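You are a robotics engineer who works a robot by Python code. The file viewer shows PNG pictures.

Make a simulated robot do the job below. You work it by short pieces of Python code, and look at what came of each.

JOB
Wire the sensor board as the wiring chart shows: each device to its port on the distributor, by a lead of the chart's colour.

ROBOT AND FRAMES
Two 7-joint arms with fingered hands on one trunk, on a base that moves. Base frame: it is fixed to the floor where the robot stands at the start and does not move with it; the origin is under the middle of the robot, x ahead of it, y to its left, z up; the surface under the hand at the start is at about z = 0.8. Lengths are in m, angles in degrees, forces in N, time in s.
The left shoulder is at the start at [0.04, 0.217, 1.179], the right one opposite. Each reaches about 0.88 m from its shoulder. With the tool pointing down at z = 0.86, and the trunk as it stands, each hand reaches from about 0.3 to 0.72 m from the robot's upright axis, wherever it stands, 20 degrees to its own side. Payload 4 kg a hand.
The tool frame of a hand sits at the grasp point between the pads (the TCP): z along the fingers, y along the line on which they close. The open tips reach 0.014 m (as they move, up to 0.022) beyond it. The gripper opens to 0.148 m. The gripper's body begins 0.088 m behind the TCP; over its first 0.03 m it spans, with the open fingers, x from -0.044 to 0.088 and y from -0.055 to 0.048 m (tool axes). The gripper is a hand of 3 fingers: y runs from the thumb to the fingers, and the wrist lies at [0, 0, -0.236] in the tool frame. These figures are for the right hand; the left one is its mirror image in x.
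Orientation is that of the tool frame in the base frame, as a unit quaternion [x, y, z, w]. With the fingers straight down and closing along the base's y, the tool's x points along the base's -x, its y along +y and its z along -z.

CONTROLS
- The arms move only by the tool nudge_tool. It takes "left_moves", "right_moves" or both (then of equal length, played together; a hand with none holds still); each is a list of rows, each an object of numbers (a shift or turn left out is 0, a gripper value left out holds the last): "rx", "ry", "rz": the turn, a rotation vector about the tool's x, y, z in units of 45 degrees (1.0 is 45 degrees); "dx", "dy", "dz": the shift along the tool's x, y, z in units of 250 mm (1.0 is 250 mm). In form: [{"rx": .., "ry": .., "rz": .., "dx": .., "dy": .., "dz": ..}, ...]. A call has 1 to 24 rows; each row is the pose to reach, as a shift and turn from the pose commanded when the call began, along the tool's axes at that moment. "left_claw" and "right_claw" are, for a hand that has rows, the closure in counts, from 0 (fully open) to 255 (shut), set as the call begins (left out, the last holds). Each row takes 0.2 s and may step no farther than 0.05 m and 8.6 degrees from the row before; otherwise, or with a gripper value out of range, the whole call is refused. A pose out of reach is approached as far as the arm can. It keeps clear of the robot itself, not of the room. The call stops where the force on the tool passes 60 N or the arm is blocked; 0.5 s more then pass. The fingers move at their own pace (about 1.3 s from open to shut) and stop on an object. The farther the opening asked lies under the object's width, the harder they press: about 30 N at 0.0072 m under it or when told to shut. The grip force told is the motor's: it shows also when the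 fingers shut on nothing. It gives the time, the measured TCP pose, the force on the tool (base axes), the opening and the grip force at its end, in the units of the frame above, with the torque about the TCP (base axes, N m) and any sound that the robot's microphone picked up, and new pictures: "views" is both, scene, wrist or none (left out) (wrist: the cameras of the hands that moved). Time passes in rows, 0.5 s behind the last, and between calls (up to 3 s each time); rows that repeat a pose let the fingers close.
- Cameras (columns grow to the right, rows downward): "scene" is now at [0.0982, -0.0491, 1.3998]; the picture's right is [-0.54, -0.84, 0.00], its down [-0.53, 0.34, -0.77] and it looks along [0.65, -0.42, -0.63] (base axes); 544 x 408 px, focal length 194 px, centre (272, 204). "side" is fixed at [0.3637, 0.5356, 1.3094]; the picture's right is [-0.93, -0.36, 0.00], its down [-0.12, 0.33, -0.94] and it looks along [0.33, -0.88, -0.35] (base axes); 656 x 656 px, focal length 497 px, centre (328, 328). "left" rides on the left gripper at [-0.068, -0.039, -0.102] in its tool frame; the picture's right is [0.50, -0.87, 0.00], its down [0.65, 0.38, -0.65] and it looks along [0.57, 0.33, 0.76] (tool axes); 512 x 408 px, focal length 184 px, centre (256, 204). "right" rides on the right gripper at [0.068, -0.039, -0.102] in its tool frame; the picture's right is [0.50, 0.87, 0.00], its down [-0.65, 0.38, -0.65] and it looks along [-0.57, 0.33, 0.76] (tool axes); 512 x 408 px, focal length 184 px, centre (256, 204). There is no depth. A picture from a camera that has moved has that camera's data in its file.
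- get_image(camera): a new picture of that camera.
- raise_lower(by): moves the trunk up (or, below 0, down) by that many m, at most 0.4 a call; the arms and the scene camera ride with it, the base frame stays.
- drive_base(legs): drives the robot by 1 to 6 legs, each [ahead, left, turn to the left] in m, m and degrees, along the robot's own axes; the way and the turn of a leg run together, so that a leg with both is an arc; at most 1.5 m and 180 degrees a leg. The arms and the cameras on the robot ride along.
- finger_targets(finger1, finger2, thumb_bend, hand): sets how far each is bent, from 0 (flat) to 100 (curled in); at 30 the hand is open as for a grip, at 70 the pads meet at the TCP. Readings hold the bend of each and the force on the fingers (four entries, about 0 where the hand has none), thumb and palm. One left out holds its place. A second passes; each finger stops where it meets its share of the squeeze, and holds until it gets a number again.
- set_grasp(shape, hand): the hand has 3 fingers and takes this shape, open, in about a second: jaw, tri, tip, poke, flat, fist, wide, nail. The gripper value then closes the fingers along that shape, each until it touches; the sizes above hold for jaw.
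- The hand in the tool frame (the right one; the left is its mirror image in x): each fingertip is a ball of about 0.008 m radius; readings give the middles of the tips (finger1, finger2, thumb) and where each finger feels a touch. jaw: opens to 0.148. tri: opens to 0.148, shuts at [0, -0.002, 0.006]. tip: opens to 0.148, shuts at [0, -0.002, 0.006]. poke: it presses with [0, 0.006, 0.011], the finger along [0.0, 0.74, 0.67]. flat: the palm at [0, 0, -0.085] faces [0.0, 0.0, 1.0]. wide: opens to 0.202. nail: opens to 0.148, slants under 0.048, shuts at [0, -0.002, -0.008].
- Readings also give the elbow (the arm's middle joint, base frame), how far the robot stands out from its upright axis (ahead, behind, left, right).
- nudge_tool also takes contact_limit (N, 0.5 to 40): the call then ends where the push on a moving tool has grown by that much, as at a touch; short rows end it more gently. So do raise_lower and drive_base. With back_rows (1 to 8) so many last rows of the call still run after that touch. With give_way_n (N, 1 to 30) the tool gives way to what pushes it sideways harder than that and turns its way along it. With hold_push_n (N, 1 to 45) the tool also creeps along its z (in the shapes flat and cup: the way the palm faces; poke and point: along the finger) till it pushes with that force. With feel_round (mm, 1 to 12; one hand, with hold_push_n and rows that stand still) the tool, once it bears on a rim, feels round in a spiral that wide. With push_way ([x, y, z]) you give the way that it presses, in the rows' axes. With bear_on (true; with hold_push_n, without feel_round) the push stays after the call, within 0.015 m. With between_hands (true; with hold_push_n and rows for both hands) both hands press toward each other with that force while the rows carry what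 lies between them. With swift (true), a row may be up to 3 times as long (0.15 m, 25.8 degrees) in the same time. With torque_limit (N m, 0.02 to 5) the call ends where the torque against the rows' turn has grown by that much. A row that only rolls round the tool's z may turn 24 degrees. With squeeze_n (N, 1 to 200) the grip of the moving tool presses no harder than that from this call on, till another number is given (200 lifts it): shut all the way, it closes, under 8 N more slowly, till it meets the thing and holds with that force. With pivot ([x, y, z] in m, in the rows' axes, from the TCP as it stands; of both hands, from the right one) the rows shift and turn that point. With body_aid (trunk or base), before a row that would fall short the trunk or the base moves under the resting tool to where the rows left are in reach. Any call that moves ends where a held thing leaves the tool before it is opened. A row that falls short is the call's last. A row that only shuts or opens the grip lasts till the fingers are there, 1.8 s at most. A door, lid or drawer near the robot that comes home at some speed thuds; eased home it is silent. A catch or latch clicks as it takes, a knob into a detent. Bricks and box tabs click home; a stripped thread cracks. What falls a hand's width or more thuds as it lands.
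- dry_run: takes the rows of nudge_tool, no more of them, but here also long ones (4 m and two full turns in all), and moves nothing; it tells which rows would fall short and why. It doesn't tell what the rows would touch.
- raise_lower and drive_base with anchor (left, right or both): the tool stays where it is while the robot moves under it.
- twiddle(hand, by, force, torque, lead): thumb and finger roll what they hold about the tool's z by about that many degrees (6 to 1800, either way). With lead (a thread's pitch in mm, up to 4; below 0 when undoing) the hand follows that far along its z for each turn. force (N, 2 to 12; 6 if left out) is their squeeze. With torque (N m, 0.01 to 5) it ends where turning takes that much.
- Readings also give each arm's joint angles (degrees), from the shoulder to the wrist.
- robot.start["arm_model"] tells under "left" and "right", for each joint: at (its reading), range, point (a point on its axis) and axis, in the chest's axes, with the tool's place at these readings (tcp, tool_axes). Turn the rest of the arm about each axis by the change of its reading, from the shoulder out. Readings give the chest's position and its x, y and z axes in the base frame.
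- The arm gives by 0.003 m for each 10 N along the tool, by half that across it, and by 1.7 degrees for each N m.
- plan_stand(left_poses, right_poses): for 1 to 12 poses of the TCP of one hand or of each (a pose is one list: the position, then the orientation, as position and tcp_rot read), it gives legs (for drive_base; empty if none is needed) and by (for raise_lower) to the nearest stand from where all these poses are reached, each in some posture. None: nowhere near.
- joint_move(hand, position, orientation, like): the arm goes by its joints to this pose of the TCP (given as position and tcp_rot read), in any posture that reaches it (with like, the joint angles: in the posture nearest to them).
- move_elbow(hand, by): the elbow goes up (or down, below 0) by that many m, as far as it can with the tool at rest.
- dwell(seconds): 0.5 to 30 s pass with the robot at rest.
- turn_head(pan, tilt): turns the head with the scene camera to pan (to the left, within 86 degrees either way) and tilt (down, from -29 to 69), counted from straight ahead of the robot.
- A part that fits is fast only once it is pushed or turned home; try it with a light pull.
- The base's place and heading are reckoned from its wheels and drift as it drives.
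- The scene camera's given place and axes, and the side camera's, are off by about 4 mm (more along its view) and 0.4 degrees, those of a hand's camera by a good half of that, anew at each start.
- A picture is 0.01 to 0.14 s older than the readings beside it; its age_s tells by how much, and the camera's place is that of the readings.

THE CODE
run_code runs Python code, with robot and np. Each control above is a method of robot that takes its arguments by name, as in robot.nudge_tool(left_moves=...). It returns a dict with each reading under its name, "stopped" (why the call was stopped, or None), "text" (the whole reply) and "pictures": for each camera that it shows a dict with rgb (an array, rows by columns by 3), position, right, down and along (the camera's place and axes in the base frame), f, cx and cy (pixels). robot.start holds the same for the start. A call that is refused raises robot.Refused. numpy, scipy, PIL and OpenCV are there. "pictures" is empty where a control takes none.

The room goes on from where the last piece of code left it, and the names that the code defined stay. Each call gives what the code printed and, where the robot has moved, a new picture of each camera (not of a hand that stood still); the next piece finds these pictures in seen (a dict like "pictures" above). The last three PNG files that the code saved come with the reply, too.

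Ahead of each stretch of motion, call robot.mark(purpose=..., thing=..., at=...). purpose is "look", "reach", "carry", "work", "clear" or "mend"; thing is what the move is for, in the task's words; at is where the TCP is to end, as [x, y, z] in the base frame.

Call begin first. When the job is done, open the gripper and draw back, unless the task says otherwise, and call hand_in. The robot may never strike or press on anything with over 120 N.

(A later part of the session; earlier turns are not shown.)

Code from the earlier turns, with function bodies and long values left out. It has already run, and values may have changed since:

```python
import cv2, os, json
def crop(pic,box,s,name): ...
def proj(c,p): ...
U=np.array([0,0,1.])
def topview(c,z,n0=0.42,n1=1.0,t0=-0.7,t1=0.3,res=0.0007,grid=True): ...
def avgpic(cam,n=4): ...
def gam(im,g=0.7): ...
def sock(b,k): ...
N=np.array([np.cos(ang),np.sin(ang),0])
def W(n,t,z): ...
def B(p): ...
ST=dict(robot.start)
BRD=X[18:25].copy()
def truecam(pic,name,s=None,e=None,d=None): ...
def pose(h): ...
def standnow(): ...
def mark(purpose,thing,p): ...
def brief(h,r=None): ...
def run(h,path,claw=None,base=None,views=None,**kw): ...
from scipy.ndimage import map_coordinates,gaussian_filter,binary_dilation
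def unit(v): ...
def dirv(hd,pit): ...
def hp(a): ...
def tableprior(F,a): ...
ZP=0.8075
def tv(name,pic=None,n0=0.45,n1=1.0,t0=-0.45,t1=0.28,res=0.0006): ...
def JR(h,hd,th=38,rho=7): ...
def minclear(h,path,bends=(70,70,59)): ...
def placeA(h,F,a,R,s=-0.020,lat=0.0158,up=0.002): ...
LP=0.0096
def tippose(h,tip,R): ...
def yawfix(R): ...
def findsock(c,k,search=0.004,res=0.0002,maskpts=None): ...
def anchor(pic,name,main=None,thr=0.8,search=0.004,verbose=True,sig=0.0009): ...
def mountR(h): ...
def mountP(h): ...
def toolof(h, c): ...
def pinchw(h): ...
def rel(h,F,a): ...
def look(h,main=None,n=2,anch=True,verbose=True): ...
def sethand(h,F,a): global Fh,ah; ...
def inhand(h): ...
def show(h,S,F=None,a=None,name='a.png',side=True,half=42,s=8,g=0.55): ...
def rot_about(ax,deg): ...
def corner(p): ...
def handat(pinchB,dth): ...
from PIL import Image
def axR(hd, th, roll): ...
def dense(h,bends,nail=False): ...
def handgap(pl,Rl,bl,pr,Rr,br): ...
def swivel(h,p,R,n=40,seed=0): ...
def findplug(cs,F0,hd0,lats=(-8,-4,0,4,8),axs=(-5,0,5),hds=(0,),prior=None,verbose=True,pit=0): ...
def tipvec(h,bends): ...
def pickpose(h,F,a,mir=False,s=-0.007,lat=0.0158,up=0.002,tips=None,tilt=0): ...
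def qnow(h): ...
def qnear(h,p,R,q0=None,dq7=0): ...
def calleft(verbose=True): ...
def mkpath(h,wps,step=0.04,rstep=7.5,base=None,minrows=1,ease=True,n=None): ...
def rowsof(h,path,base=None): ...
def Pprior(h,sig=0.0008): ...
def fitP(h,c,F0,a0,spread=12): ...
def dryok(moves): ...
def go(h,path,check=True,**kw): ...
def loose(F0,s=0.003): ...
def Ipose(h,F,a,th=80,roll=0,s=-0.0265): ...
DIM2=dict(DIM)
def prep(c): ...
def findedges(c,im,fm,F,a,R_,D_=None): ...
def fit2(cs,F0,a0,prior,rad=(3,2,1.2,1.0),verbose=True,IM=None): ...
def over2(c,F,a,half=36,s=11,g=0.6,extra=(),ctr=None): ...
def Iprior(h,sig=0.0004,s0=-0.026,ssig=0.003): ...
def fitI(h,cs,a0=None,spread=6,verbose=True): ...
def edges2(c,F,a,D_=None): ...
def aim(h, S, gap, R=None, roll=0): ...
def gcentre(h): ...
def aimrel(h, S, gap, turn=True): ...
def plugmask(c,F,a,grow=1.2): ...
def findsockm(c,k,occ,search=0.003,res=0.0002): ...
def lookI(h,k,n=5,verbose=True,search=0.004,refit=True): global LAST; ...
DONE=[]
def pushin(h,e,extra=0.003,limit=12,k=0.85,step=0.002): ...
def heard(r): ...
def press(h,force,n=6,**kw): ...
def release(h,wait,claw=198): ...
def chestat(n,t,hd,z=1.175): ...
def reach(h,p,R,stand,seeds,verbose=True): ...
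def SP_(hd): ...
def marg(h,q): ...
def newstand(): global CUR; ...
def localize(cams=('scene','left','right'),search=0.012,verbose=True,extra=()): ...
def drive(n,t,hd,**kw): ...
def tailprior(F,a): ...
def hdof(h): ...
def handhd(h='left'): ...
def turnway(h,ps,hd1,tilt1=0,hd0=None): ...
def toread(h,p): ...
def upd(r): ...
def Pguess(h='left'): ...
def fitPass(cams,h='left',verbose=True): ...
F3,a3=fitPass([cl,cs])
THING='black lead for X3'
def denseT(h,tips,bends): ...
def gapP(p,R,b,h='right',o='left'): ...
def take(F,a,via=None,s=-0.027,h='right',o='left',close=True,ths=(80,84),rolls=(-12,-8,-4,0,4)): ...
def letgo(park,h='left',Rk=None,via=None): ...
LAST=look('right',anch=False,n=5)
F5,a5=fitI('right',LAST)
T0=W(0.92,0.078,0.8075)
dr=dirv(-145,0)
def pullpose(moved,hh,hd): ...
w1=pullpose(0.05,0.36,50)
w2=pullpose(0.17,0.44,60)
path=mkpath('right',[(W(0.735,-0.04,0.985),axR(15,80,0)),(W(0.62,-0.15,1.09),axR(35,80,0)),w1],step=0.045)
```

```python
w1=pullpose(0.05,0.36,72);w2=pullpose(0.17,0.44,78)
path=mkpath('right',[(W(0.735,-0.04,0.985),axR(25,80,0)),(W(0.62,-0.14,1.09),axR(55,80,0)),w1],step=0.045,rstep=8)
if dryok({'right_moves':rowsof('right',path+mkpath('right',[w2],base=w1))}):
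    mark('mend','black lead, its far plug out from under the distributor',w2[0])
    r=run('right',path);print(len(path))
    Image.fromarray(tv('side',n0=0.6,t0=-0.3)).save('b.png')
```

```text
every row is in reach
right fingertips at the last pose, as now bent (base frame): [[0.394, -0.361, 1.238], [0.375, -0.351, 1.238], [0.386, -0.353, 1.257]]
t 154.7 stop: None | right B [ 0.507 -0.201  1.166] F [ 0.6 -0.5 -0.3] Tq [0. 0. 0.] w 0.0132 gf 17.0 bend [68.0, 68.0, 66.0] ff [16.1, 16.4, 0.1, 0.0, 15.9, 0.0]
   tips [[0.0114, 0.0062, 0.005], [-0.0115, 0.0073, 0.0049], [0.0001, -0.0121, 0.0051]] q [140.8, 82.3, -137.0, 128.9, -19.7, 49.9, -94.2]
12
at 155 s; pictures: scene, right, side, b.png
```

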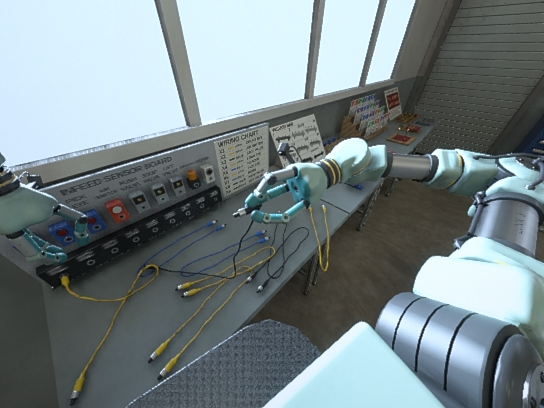

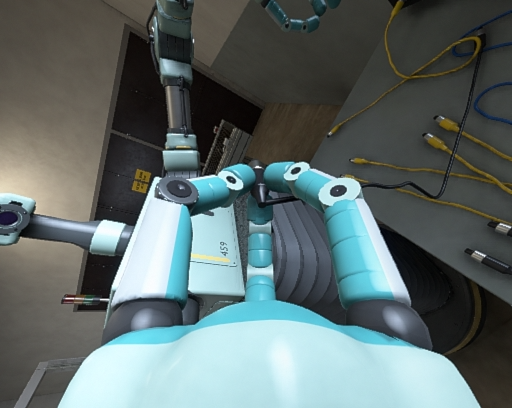

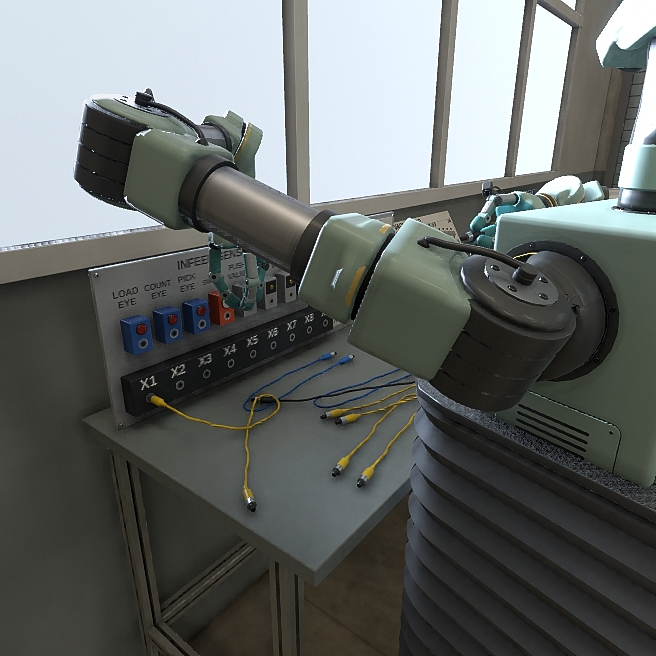

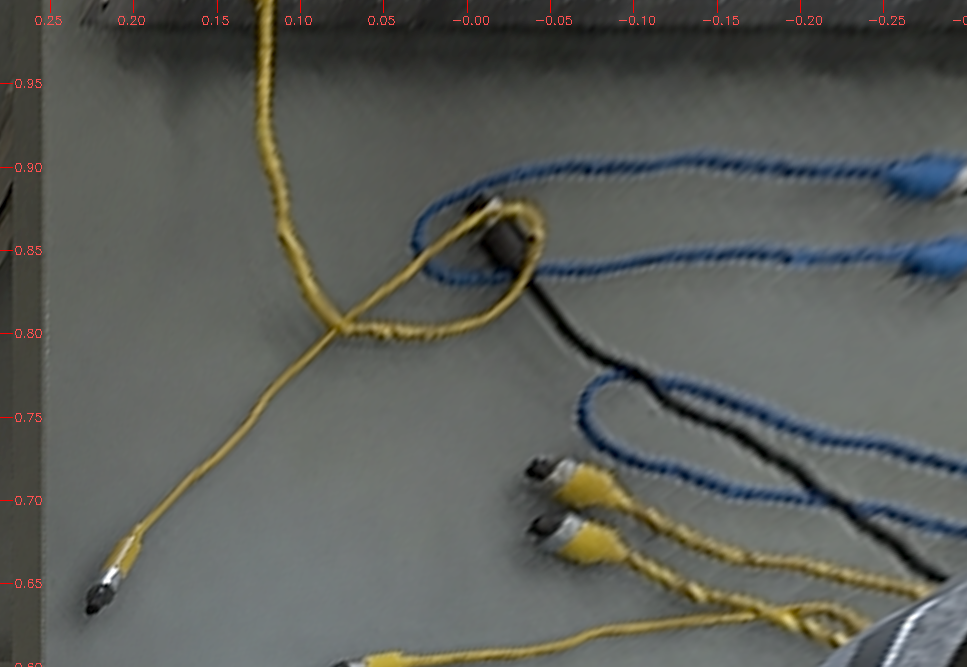

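```python
cr=truecam(avgpic('right',6),'right');cs=truecam(avgpic('side',6),'side');cl=truecam(avgpic('left',6),'left');cc=truecam(avgpic('scene',6),'scene')
ims=[gam(topview(c,0.809,0.76,0.93,-0.10,0.10,0.0004),0.6) for c in(cr,cs,cc)]
Image.fromarray(np.hstack(ims)).save('a.png')
u=proj(cs,W(0.85,-0.01,0.81));crop(gam(cs['rgb'],0.6),(int(u[0])-45,int(u[1])-30,int(u[0])+45,int(u[1])+40),11,'b.png')
Image.fromarray(gam(cl['rgb'],0.6)).resize((1024,816),Image.BICUBIC).save('c.png')
```

```text
at 155 s; pictures: a.png, b.png, c.png
```

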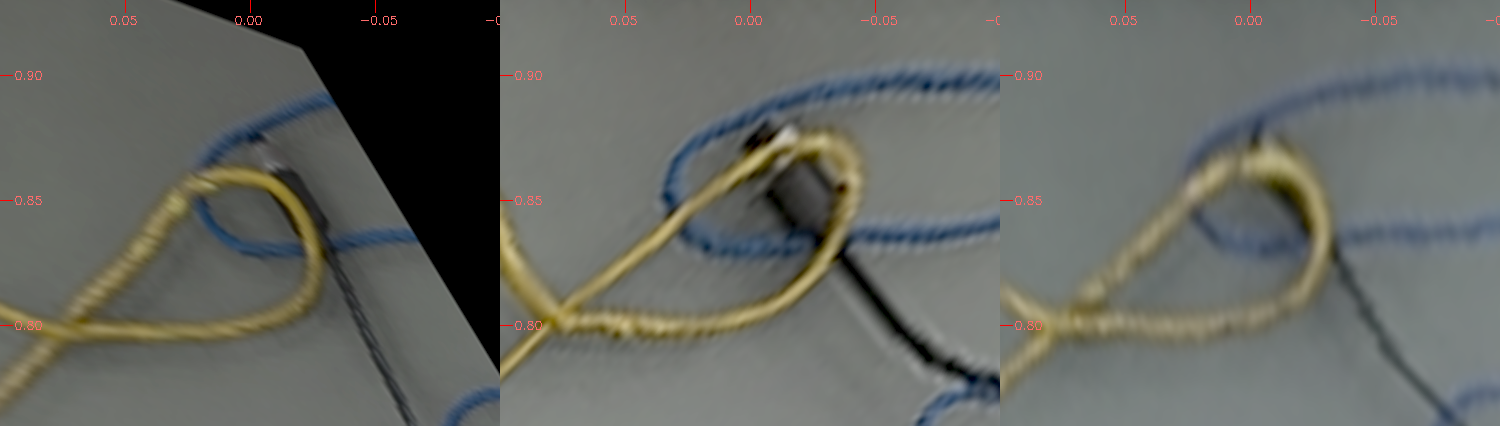

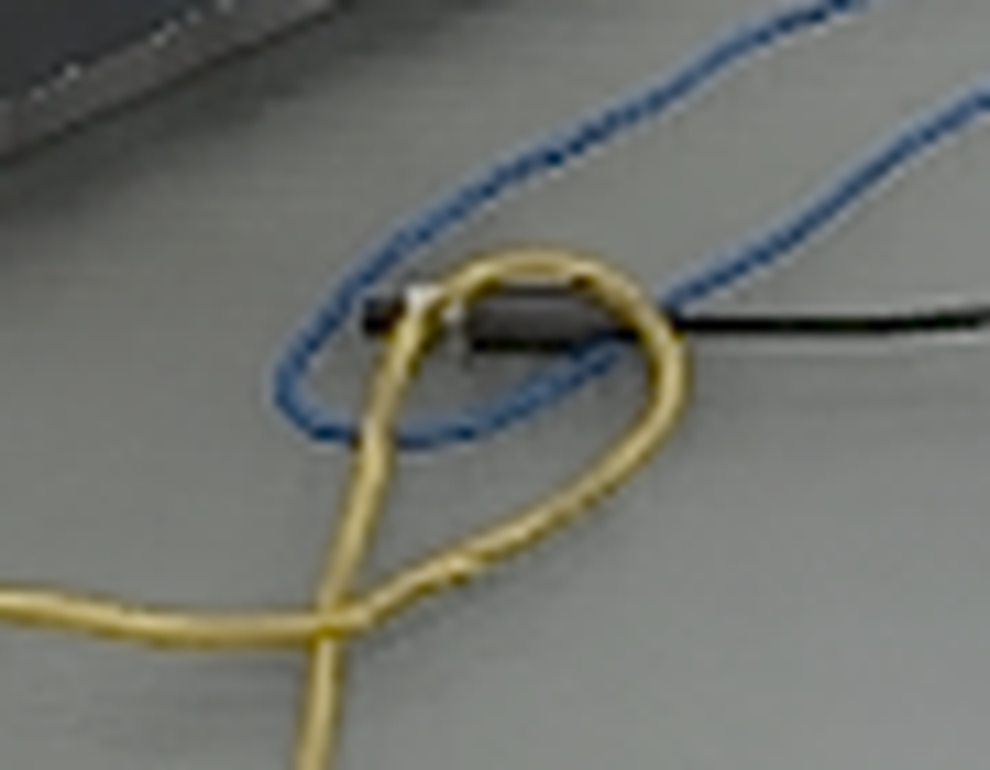

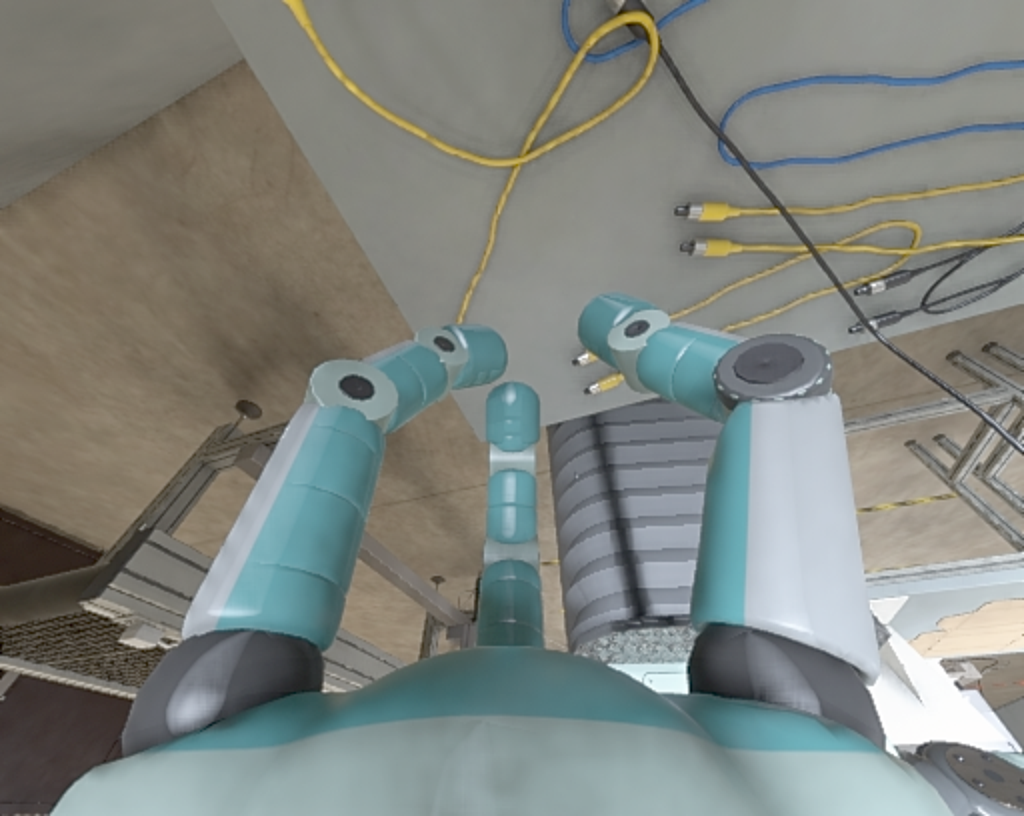

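```python
def run2(pl,pr,lclaw=None,rclaw=None,check=True,**kw):
    n=max(len(pl),len(pr));pl=list(pl)+[pl[-1]]*(n-len(pl));pr=list(pr)+[pr[-1]]*(n-len(pr));assert n<=24,n
    a=dict(left_moves=rowsof('left',pl),right_moves=rowsof('right',pr))
    if check and not dryok(a):print('NOT RUN');return None
    if lclaw is not None:a['left_claw']=int(lclaw)
    if rclaw is not None:a['right_claw']=int(rclaw)
    r=upd(robot.nudge_tool(**a,**kw));brief('left');brief('right');return r
pl=mkpath('left',[(W(0.76,0.23,1.07),JR('left',35,0,0))],step=0.03)
top=(W(0.745,-0.035,1.50),axR(45,85,0))
pr=mkpath('right',[(W(0.60,-0.14,1.29),axR(65,82,0)),(W(0.71,-0.06,1.40),axR(52,85,0),0.035),top+(0.02,)],step=0.04);print(len(pr))
mark('mend','black lead, its far plug to a free place',top[0])
r=run2(pl,pr)
cs=truecam(avgpic('side',3),'side');crop(gam(cs['rgb'],0.7),(100,260,420,540),3.5,'b.png')
```

```text
16
every row is in reach
left fingertips at the last pose, as now bent (base frame): [[0.809, -0.003, 1.064], [0.79, -0.009, 1.065], [0.812, -0.043, 1.064]]
right fingertips at the last pose, as now bent (base frame): [[0.713, -0.268, 1.491], [0.703, -0.249, 1.49], [0.709, -0.258, 1.509]]
t 159.6 stop: None | left B [0.761 0.231 1.07 ] F [-0.5  1.1 -0.3] Tq [-0.02 -0.03 -0.01] w 0.025 gf 0.1 bend [69.0, 68.0, 56.0] ff [0.0, 0.0, 0.1, 0.0, 0.0, 0.0]
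   tips [[-0.0094, 0.0046, 0.0058], [0.011, 0.0051, 0.0049], [0.0, -0.0336, 0.0067]] q [119.9, 50.5, -108.9, 97.9, -107.9, 112.6, -33.4]
t 159.6 stop: None | right B [ 0.744 -0.037  1.497] F [0.6 0.1 0. ] Tq [ 0.03 -0.01 -0.02] w 0.013 gf 18.0 bend [68.0, 68.0, 66.0] ff [16.3, 17.1, 0.0, 0.0, 16.2, 0.0]
   tips [[0.0114, 0.0062, 0.005], [-0.0098, 0.0073, 0.0056], [0.0001, -0.0121, 0.0051]] q [153.4, 25.2, -123.8, 87.5, 6.6, 17.9, -51.3]
at 160 s; pictures: scene, right, left, side, b.png
```

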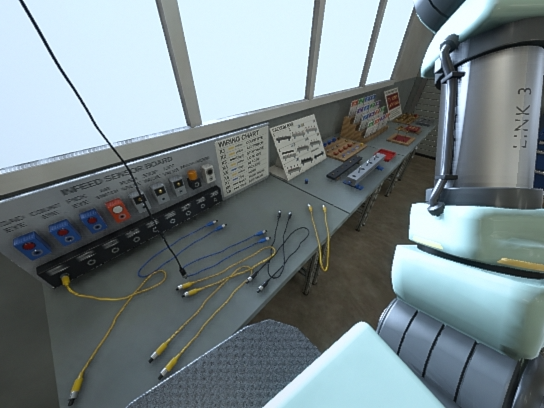

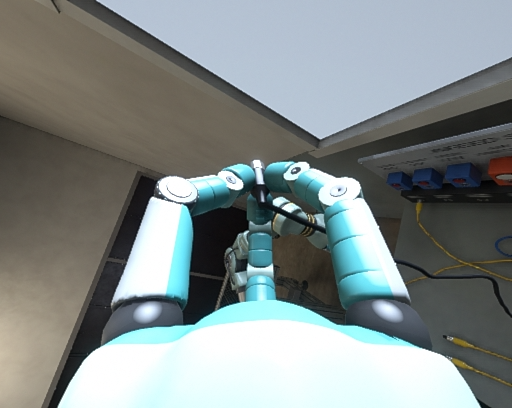

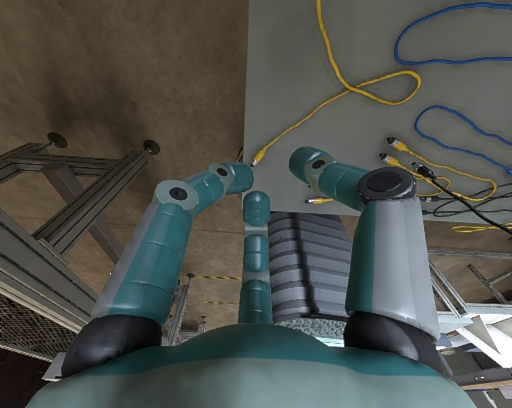

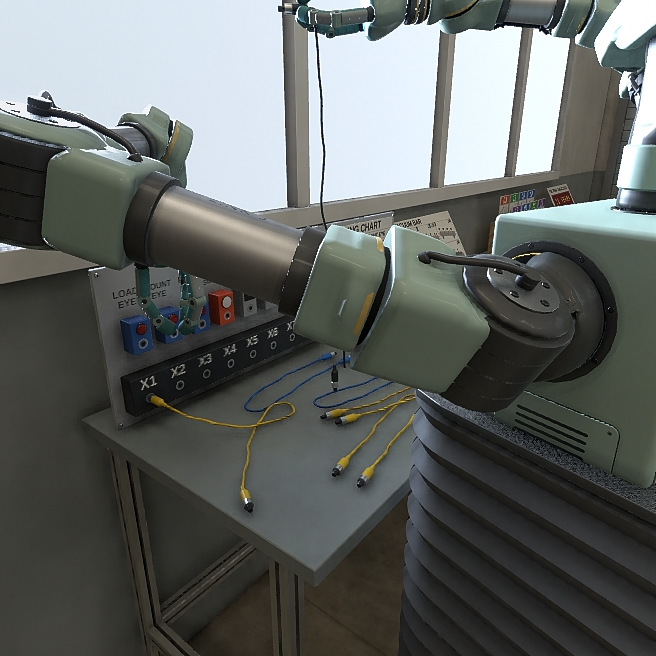

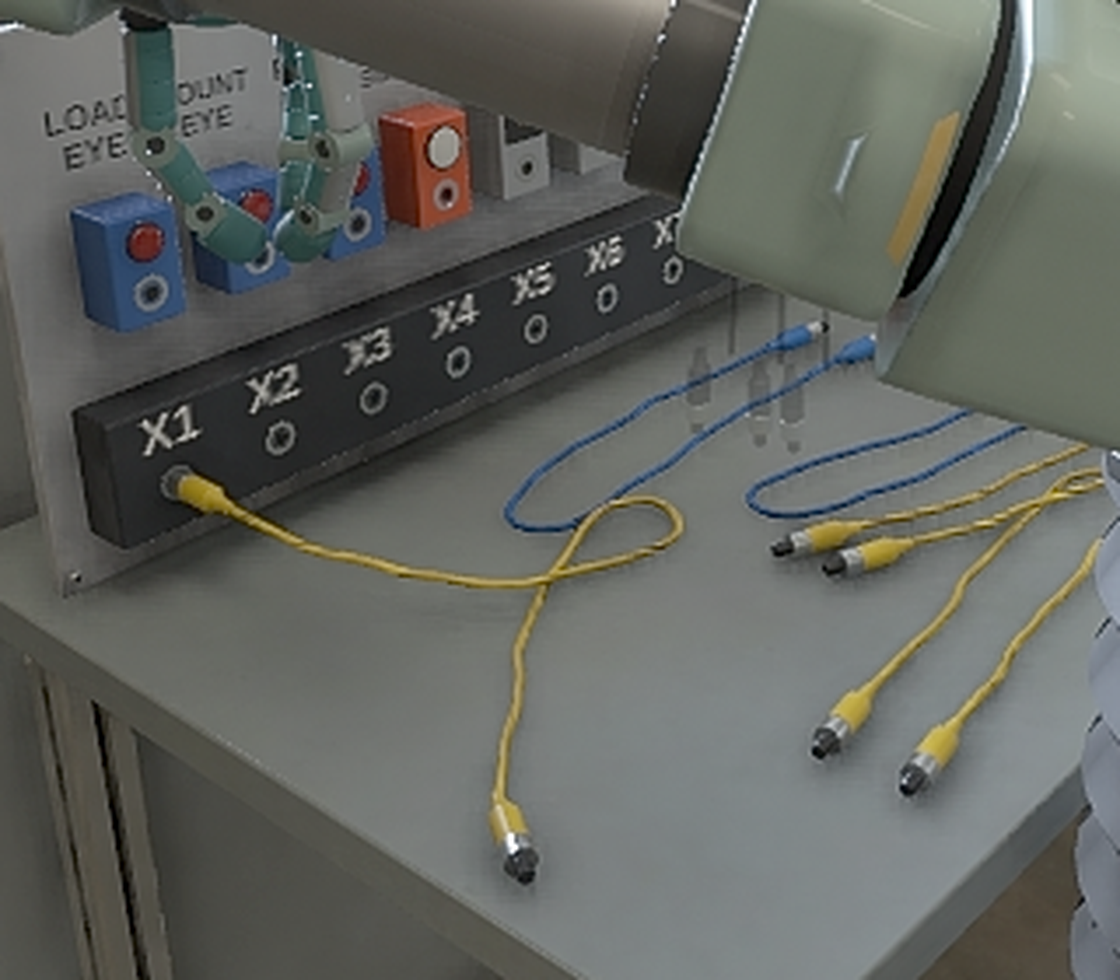

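```python
S=sock(BRD,'X3');Rins=aim('right',S,0.025,R=axR(0,80,-4))[1];tg=aim('right',S,0.025,R=Rins)
A=mkpath('right',[(W(0.665,0.075,1.49),axR(42,85,0))],n=8,ease=False)
Bp=mkpath('right',[(W(0.668,0.075,1.445),axR(40,85,0),0.022),(W(0.715,0.055,1.37),axR(35,85,0),0.03),(W(0.78,0.03,1.22),axR(22,83,0)),(W(0.81,0.02,1.04),axR(10,82,-2)),(tg[0]-0.04*N+0.03*U,tg[1]),tg+(0.025,)],step=0.048,base=A[-1])
path=A+Bp;print(len(path),min(gapP(p,R,67)[0] for p,R in path),minclear('right',path,(68,68,68)))
print(dryok({'right_moves':rowsof('right',path[1::2][:23]+[path[-1]])}))
```

```text
29 111.1 {'dist': 51.9, 'dev': 89.6, 'plate': 87.9, 'table': 26.2}
every row is in reach
right fingertips at the last pose, as now bent (base frame): [[0.867, -0.244, 0.854], [0.874, -0.224, 0.855], [0.872, -0.235, 0.873]]
True
at 163 s; pictures: scene, side
```

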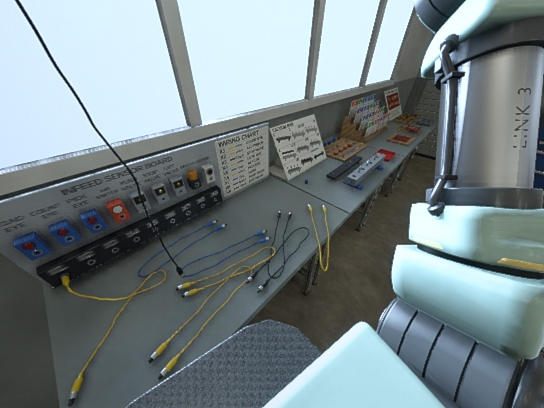

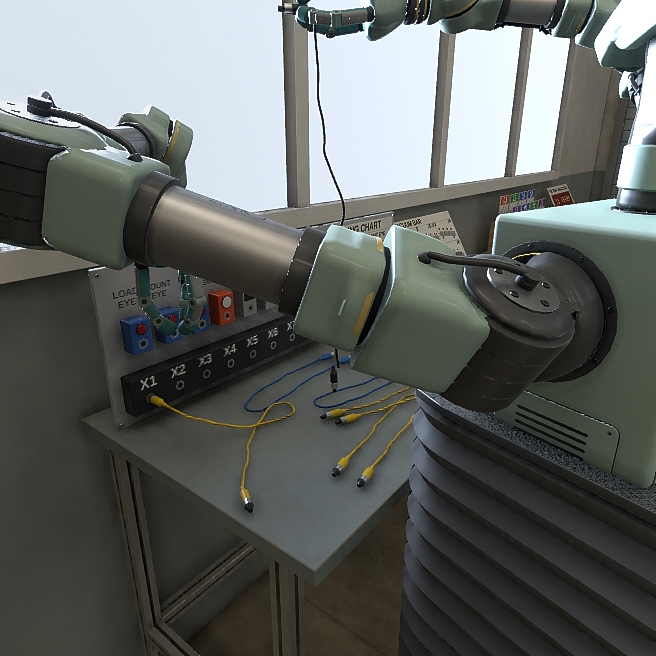

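```python
mark('carry','black lead to X3',aim('right',S,-LP,R=Rins)[0])
k=next(i for i,(p,R) in enumerate(path) if p[2]<1.02);print(k)
r=run('right',path[:k+1]);print(heard(r),B(np.array(ST['right_elbow'])))
rest=path[k+1:];basek=path[k]
Image.fromarray(tv('side',n0=0.5,t0=-0.3)).save('b.png')
```

```text
22
t 169.1 stop: None | right B [0.816 0.018 1.019] F [-0.   0.4  0.3] Tq [ 0.01 -0.01  0.03] w 0.0131 gf 18.0 bend [68.0, 68.0, 66.0] ff [16.0, 15.5, 0.0, 0.0, 16.5, 0.0]
   tips [[0.0114, 0.0062, 0.005], [-0.0098, 0.0073, 0.0056], [0.0001, -0.0121, 0.0051]] q [101.4, 0.8, -126.7, 110.3, 30.0, -96.3, -21.8]
[] [ 0.564 -0.236  1.225]
at 169 s; pictures: scene, right, side, b.png
```

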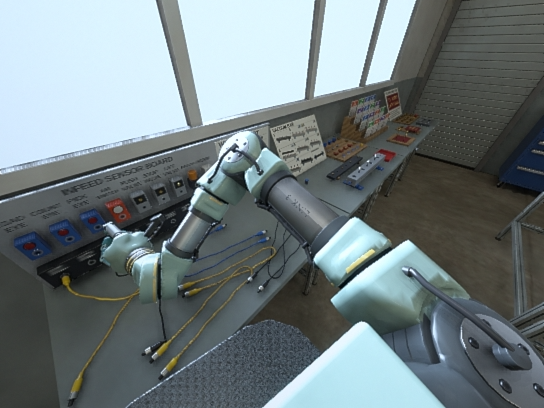

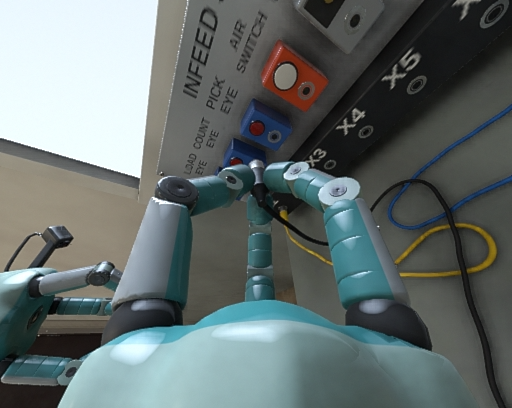

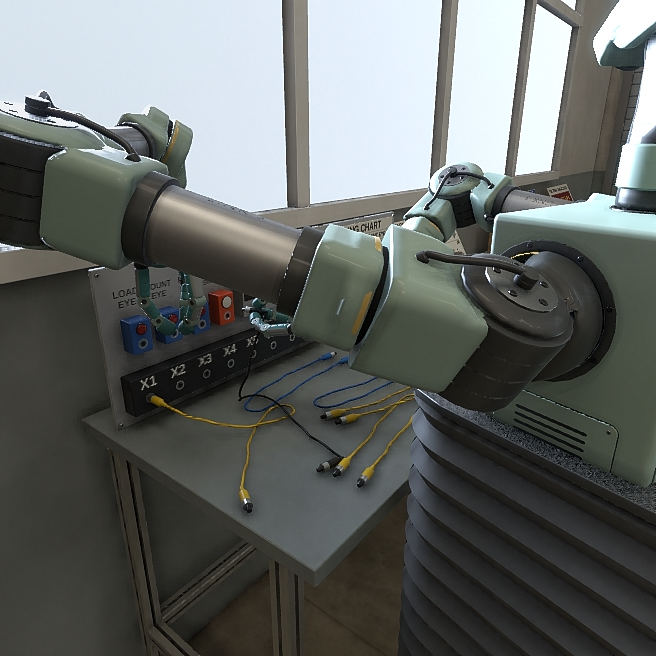

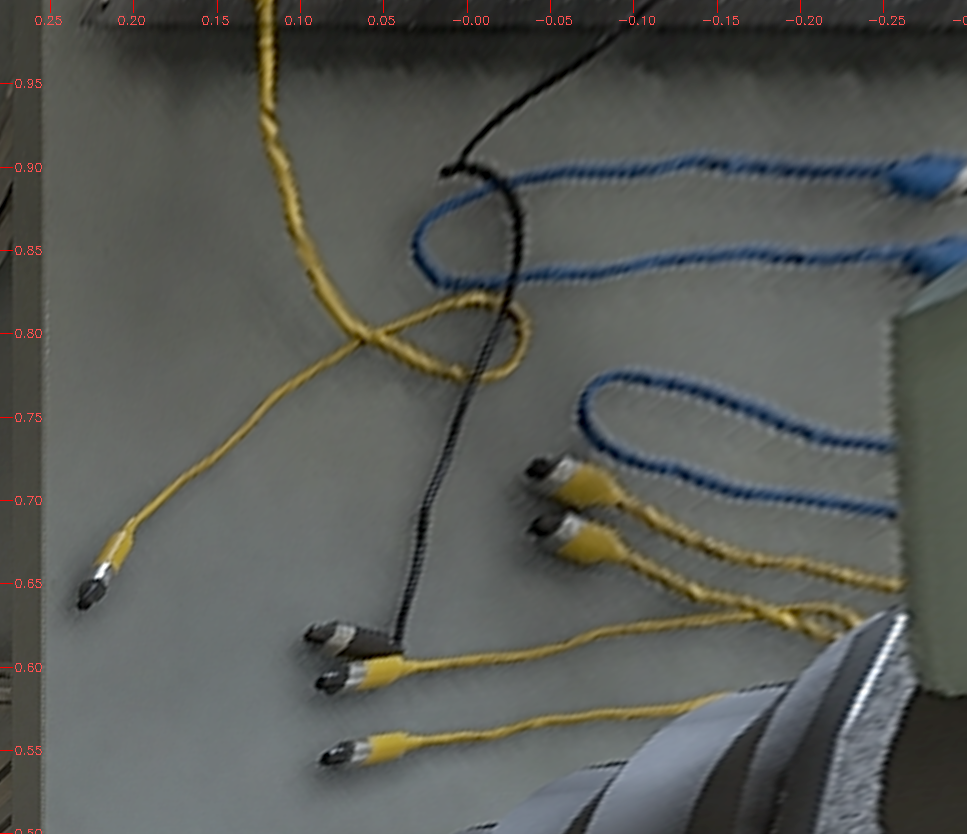

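```python
r=run('right',rest,base=basek)
e=lookI('right','X3');F5,a5=inhand('right')
Image.fromarray(over2(LAST,F5,a5,40,10,0.5,extra=[S],ctr=F5-0.005*a5)).save('b.png')
```

```text
t 171.0 stop: None | right B [0.893 0.038 0.861] F [-0.8  0.3  1.2] Tq [0.03 0.02 0.01] w 0.0132 gf 17.1 bend [68.0, 68.0, 66.0] ff [15.4, 16.3, 0.1, 0.0, 15.7, 0.0]
   tips [[0.0114, 0.0062, 0.005], [-0.0104, 0.0071, 0.0044], [0.0001, -0.0121, 0.0051]] q [70.4, -10.0, -121.2, 65.5, 10.1, -85.2, -28.7]
fit F [923.6  36.6 862. ] hd -2.1 pit -1.2 score 11.5/68 sd [0.9 0.2 0.4] [0.9 0.8] prior [1.  1.2 0. ]
  in tool: F [-0.2 -1.6 31.5] a [-0.001 -0.062  0.998] tip [-0.2 -2.2 41.1]
anchor X3(0.97 0.8 1.2) X4(0.98 0.8 1.0) COUNT(0.90 1.0 2.0) PICK(0.94 0.6 1.8) shift [ 0.7 -0.5 -1.4]
tip-socket [-24.9  -6.7  -0.4] hd,pit [-2.1 -1.2]
at 171 s; pictures: scene, right, side, b.png
```

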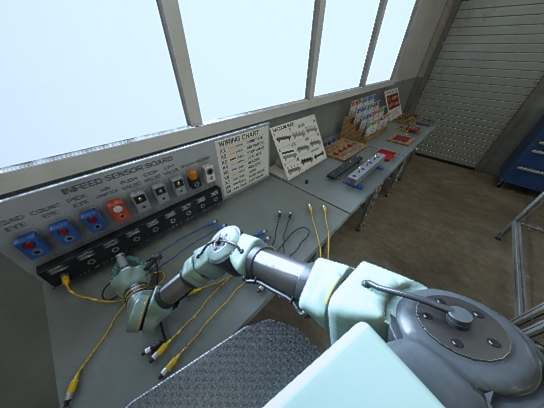

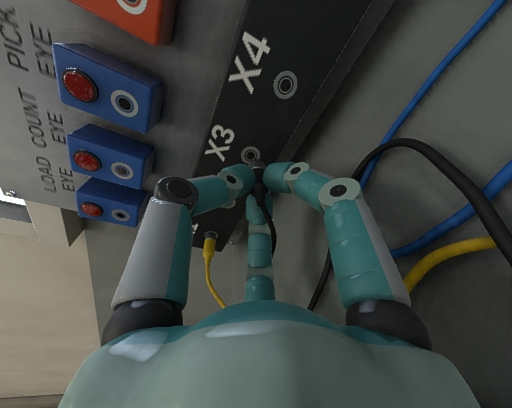

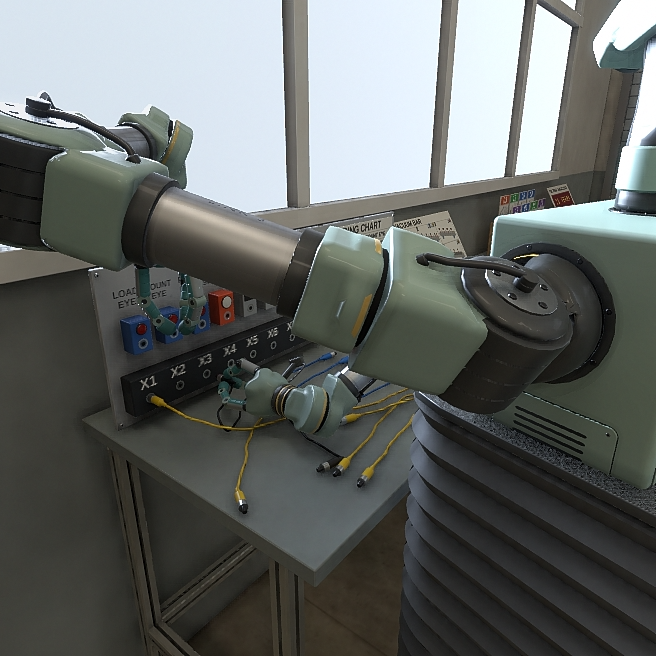

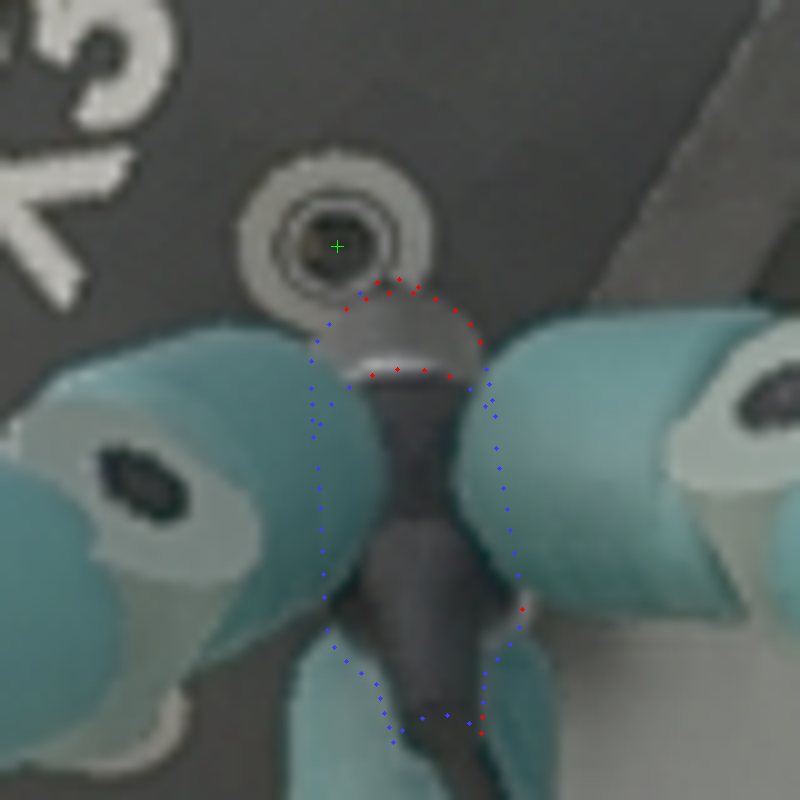

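```python
def fingermask(rgb):
    f=cv2.GaussianBlur(rgb.astype('f4'),(0,0),0.5);R_,G_,B_=f[...,0],f[...,1],f[...,2]
    return (G_>R_*1.2+5)&(G_>B_*0.88)
def prep(c):return cv2.GaussianBlur((c['rgb'].astype('f4')+2)**0.5*18,(0,0),0.5),fingermask(c['rgb'])
_e2=edges2
def edges2(c,F,a,D_=None):
    pts,tan,M,tag=_e2(c,F,a,D_);D_=D_ or DIM2;v=np.array(c['position'])-F
    if v@a<-0.9*np.linalg.norm(v-(v@a)*a):
        t=np.radians(np.linspace(-28,28,4));r_=D_['rb']-0.1
        pts=np.r_[pts,np.c_[np.full(4,-D_.get('cr',D_['lb'])),r_*np.cos(t),r_*np.sin(t)]*1e-3];tan=np.r_[tan,np.c_[np.zeros(4),-np.sin(t),np.cos(t)]];tag=np.r_[tag,['crease']*4]
    return pts,tan,M,tag
def findedges(c,im,fm,F,a,R_,D_=None):
    pts,tan,M,tag=edges2(c,F,a,D_);P3=F+pts@M
    uv=proj(c,P3);t2=proj(c,P3+1e-4*tan@M/np.linalg.norm(tan,axis=1)[:,None])-uv;t2/=np.linalg.norm(t2,axis=1)[:,None];nr=np.c_[-t2[:,1],t2[:,0]]
    o=np.arange(-R_-0.6,R_+0.61,0.1);S=uv[:,None]+o[None,:,None]*nr[:,None]-0.5
    val=np.stack([map_coordinates(im[...,k],[S[...,1],S[...,0]],order=1,mode='nearest') for k in range(3)],-1)
    g=np.linalg.norm(val[:,12:]-val[:,:-12],axis=2);oo=o[6:-6]
    j=(g*np.exp(-0.5*(oo/(1.5*R_))**2)).argmax(1);gm=g[np.arange(len(j)),j];fnd=uv+oo[j][:,None]*nr
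    ax=proj(c,F+pts[:,:1]*a);inw=ax-uv;inw/=np.maximum(np.linalg.norm(inw,axis=1),1e-6)[:,None]
    fmf=fm.astype('f4');mk=lambda Q:map_coordinates(fmf,[Q[:,1]-0.5,Q[:,0]-0.5],order=0,mode='constant',cval=1)>0.5
    occ=mk(uv+1.8*inw)|mk(fnd+1.8*inw);near=mk(fnd-1.5*inw)|mk(fnd)
    rear=np.isin(tag,['rel','end'])|((tag=='sh')&(pts[:,1]<-0.002))
    w=np.clip((gm-5)/20,0,1)*(~occ)*((j>0)&(j<len(oo)-1))*np.where(near,np.where(rear,0.7,0.0),1)*np.where(tag=='tip',0.5,1)
    return pts,M,nr,fnd,w,tag
for i in range(2):e=lookI('right','X3',n=6)
F5,a5=inhand('right');Image.fromarray(over2(LAST,F5,a5,30,14,0.42,extra=[S])).save('b.png')
pts,M,nr,fnd,w,tag=findedges(LAST,*prep(LAST),F5,a5,1.5);d=((fnd-proj(LAST,F5+pts@M))*nr).sum(1)
for tg_ in np.unique(tag):print(tg_,np.c_[d,w][(tag==tg_)&(w>0.1)].T.round(1).tolist())
```

```text
fit F [925.2  37.4 861.3] hd -0.4 pit -2.1 score 19.6/72 sd [0.7 0.3 0.4] [0.6 0.7] prior [ 1.1  0.7 -0.5]
  in tool: F [-1.1 -1.  33.1] a [-0.029 -0.043  0.999] tip [-1.3 -1.4 42.7]
anchor X3(0.97 0.8 1.2) X4(0.98 0.8 1.0) COUNT(0.90 1.0 2.0) PICK(0.94 0.6 1.8) shift [ 0.7 -0.5 -1.4]
tip-socket [-23.3  -5.6  -1.2] hd,pit [-0.4 -2.1]
fit F [925.3  37.2 861.4] hd -0.6 pit -2.0 score 21.3/72 sd [0.7 0.2 0.4] [0.6 0.6] prior [ 1.   0.8 -0.5]
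  in tool: F [-0.9 -1.1 33.2] a [-0.026 -0.046  0.999] tip [-1.1 -1.5 42.8]
anchor X3(0.97 0.8 1.2) X4(0.98 0.8 1.0) COUNT(0.90 1.0 2.0) PICK(0.94 0.6 1.8) shift [ 0.7 -0.5 -1.4]
tip-socket [-23.2  -5.8  -1.1] hd,pit [-0.6 -2. ]
body [[], []]
crease [[-0.1, 0.3], [0.7, 1.0]]
end [[0.6], [0.6]]
front [[0.7, 0.2, -0.7, -1.3, -0.3, 0.2, 0.2, 0.0, 0.0], [0.2, 0.8, 1.0, 1.0, 1.0, 1.0, 1.0, 1.0, 1.0]]
junc [[-0.1, 0.4, 0.8, 0.8, 0.8, 0.2], [1.0, 1.0, 1.0, 1.0, 1.0, 1.0]]
nut [[], []]
rel [[-0.4, 0.1, -0.3, -0.1, -0.3, 0.4, -0.3, 0.1, -0.1, 0.5], [0.7, 0.7, 0.7, 0.7, 0.7, 0.7, 0.7, 0.7, 0.7, 0.7]]
sh [[0.6, 1.0, 1.2, 0.0, 0.3, 0.5, 0.1], [1.0, 1.0, 0.7, 0.7, 0.7, 0.7, 0.9]]
tip [[-0.4, -0.1, -0.4], [0.5, 0.5, 0.1]]
at 171 s; pictures: b.png
```

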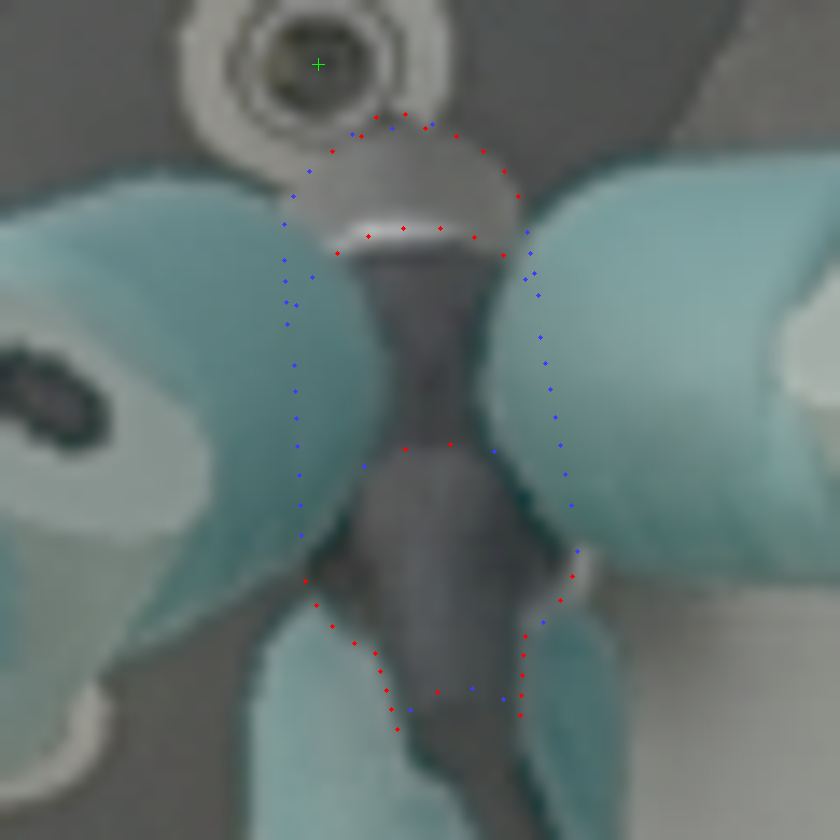

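```python
def approach(k,gap=0.004,h='right'):
    S=sock(BRD,k);tg=aimrel(h,S,gap);mark('work',THING.replace(' for ',' into '),aim(h,S,-LP)[0])
    r=run(h,mkpath(h,[(tg[0]-0.009*N,tg[1]),tg],step=0.009))
    e=lookI(h,k,refit=False);F,a=inhand(h)
    Image.fromarray(over2(LAST,F,a,30,11,0.45,extra=[S],ctr=F-0.008*a)).save('a.png');return e
def insert(k,e,h='right',limit=22):
    r=pushin(h,e,extra=0.010,limit=limit,k=0.8,step=0.003);hd_=heard(r);print(hd_)
    e2=lookI(h,k,refit=False,n=3);F,a=inhand(h)
    Image.fromarray(over2(LAST,F,a,30,11,0.45,extra=[sock(BRD,k)],ctr=F-0.008*a)).save('b.png')
    return any('snap' in x for x in hd_),e2
e=approach('X3')
if np.hypot(e[1],e[2])<2.5 and -7<e[0]<-1.5: ok,e2=insert('X3',e)
```

```text
t 172.8 stop: None | right B [0.91  0.043 0.862] F [ 0.3  0.2 -0.3] Tq [-0.01 -0.01  0.01] w 0.0132 gf 17.8 bend [68.0, 68.0, 66.0] ff [15.4, 16.3, 0.1, 0.0, 15.7, 0.1]
   tips [[0.0114, 0.0062, 0.005], [-0.0104, 0.0071, 0.0044], [0.0001, -0.0121, 0.0051]] q [68.1, -11.9, -119.2, 57.5, 4.0, -78.7, -30.7]
anchor X2(0.86 2.0 -0.6) X3(0.87 1.2 -0.4) X4(0.98 1.0 -1.0) COUNT(0.86 1.8 0.2) PICK(0.94 1.2 0.0) shift [ 0.7 -0.9  0.3]
tip-socket [-4.7 -0.7  0.2] hd,pit [-0.  -0.5]
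t 175.0 stop: None | right B [0.927 0.045 0.861] F [-18.7  -2.    0.2] Tq [ 0.03  0.04 -0.07] w 0.0142 gf 25.2 bend [69.0, 69.0, 66.0] ff [27.2, 25.2, 0.1, 0.0, 26.7, 0.1]
   tips [[0.0099, 0.0059, 0.0049], [-0.0095, 0.0075, 0.0036], [0.0, -0.0118, 0.0043]] q [66.7, -14.3, -118.1, 49.2, 0.5, -71.5, -32.5]
['heard: snap']
anchor X2(0.96 3.0 -1.4) X3(0.83 2.0 -1.0) X4(0.95 0.8 -1.4) PICK(0.93 1.8 0.4) shift [ 1.8 -1.1  0.5]
tip-socket [11.8  0.4 -0.3] hd,pit [-0.  -0.5]
at 175 s; pictures: scene, right, side, a.png, b.png
```

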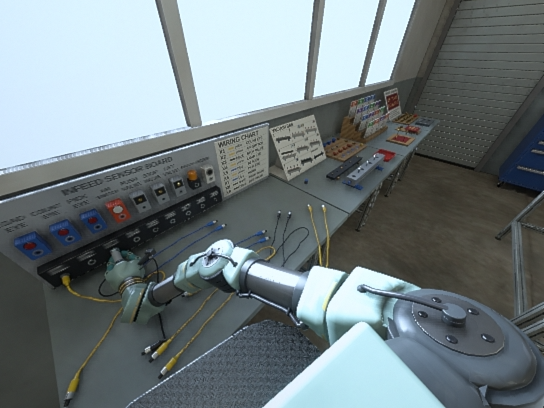

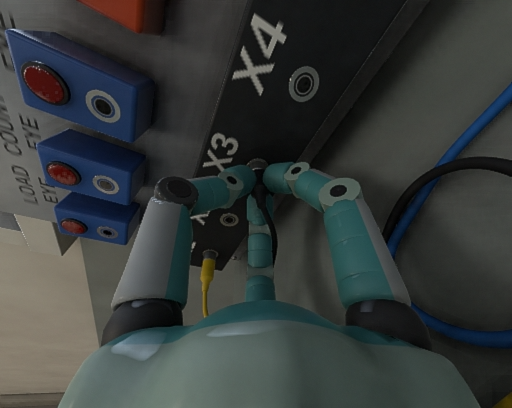

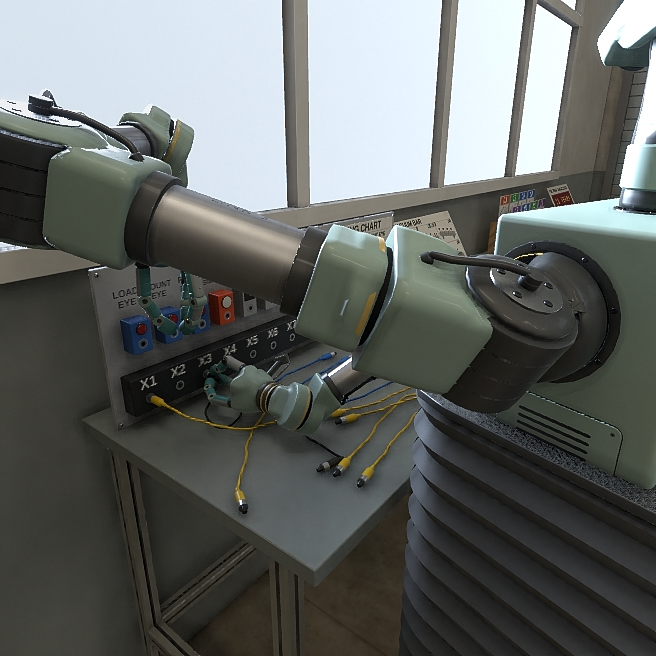

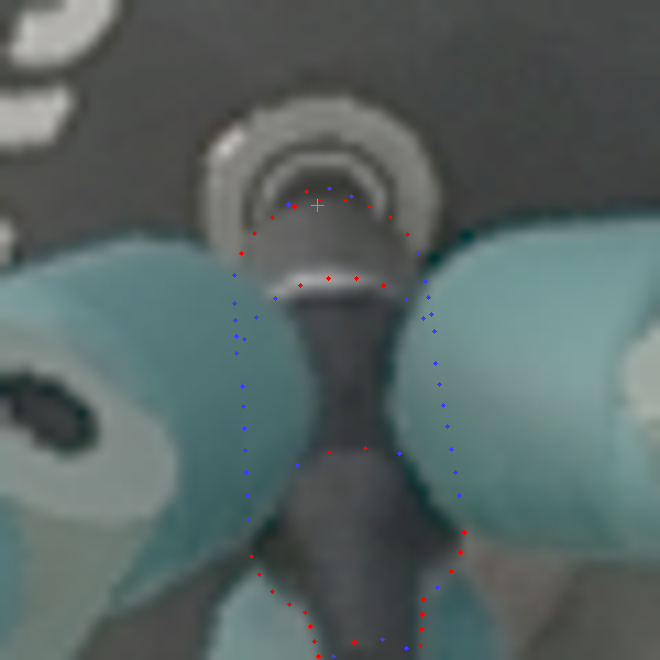

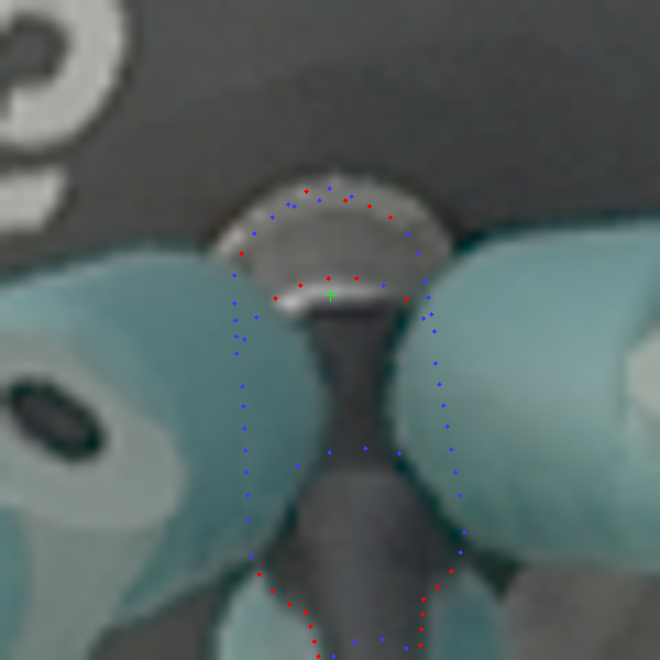

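```python
DONE.append('X3');VERB=False
def relpathI(wait,h='right'):
    p,R=pose(h)
    return [(p-0.006*N,R)]+mkpath(h,[(p-0.028*N+0.002*U,R,0.012),(p-0.075*N+0.035*U,R,0.03),wait],step=0.046,base=(p-0.006*N,R))
def hoverpath(F,hd,via=None,delay=0,hh=0.055,tilt=0,mir=False,h='left',n=None):
    pg,Rg=pickpose(h,F,dirv(hd,0),mir=mir,s=-0.0095,lat=0.018,tilt=tilt);ph=pg+hh*U;p0=pose(h)[0];hd1=hd+(180 if mir else 0)
    while hd1-hp(standnow()[1][:,0])[0]>235:hd1-=360
    while hd1-hp(standnow()[1][:,0])[0]<-125:hd1+=360
    ps=via or [p0+(ph-p0)*[0.45,0.45,0.25],p0+(ph-p0)*[0.85,0.85,0.7]]
    w=turnway(h,ps+[ph],hd1,tilt);turn=abs(hd1-handhd(h))
    return [pose(h)]*delay+mkpath(h,w,step=0.045,rstep=7.8 if turn<80 else 17,n=n),pg,turn>=80
def hgap(pl,pr,br=61):
    n=max(len(pl),len(pr));return round(min(handgap(*pl[min(i,len(pl)-1)],(69,69,57),*pr[min(i,len(pr)-1)],(br,br,br))[0] for i in range(n))*1e3)
THING='yellow lead for X4';FY=W(0.716,-0.044,ZP)
pr=relpathI((W(0.77,-0.22,0.985),axR(12,80,0)));pl,pg,sw=hoverpath(FY,69,delay=6);print(len(pl),len(pr),hgap(pl,pr),sw)
mark('reach',THING,pg);r=run2(pl,pr,rclaw=198,**({'swift':True} if sw else {}))
def seeplug(F,hd,h='left',lats=(-6,-3,0,3,6),axs=(-5,0,5),hds=(0,),name='a.png'):
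    global LAST
    LAST=look(h,anch=False,n=4);IM=[prep(LAST)];out=[]
    for dh in hds:
        a=dirv(hd+dh,0);l=np.cross(U,a)
        for dl in lats:
            for ds in axs:out.append(fit2([LAST],F+1e-3*(dl*l+ds*a),a,tableprior,rad=(4,2),verbose=False,IM=IM))
    b=max(out,key=lambda t:t[2]);F,a,sc_=fit2([LAST],b[0],b[1],tableprior,rad=(1.5,1.0),IM=IM)
    Image.fromarray(over2(LAST,F,a,60,6,0.55)).save(name);return F,a
F1,a1=seeplug(FY,69)
```

```text
15 17 -18 False
t 179.8 stop: None | left B [ 0.702 -0.049  0.869] F [ 0.3 -0.2 -0.4] Tq [-0.05 -0.02  0.  ] w 0.0241 gf 0.1 bend [69.0, 68.0, 56.0] ff [0.0, 0.0, 0.0, 0.0, 0.1, 0.0]
   tips [[-0.0094, 0.0046, 0.0058], [0.011, 0.0051, 0.0049], [0.0, -0.0336, 0.0067]] q [88.5, 14.6, -100.0, 91.0, -120.6, 95.6, 40.8]
t 179.8 stop: None | right B [ 0.776 -0.221  0.982] F [ 0.7 -0.5 -0.5] Tq [-0.04 -0.04  0.  ] w 0.0333 gf 0.1 bend [61.0, 61.0, 61.0] ff [0.1, 0.0, 0.0, 0.0, 0.0, 0.0]
   tips [[0.0221, 0.012, 0.0059], [-0.0213, 0.0119, 0.0066], [0.0, -0.0237, 0.006]] q [93.2, 44.4, -125.6, 118.9, -10.6, -61.4, -43.0]
fit F [713.4 -45.9 807.6] hd 69.0 pit -0.2 score 45.6/68 sd [0.3 0.2 0.7] [0.4 1. ] prior [ 0.1 -0.2]
at 180 s; pictures: scene, right, left, side, a.png
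```

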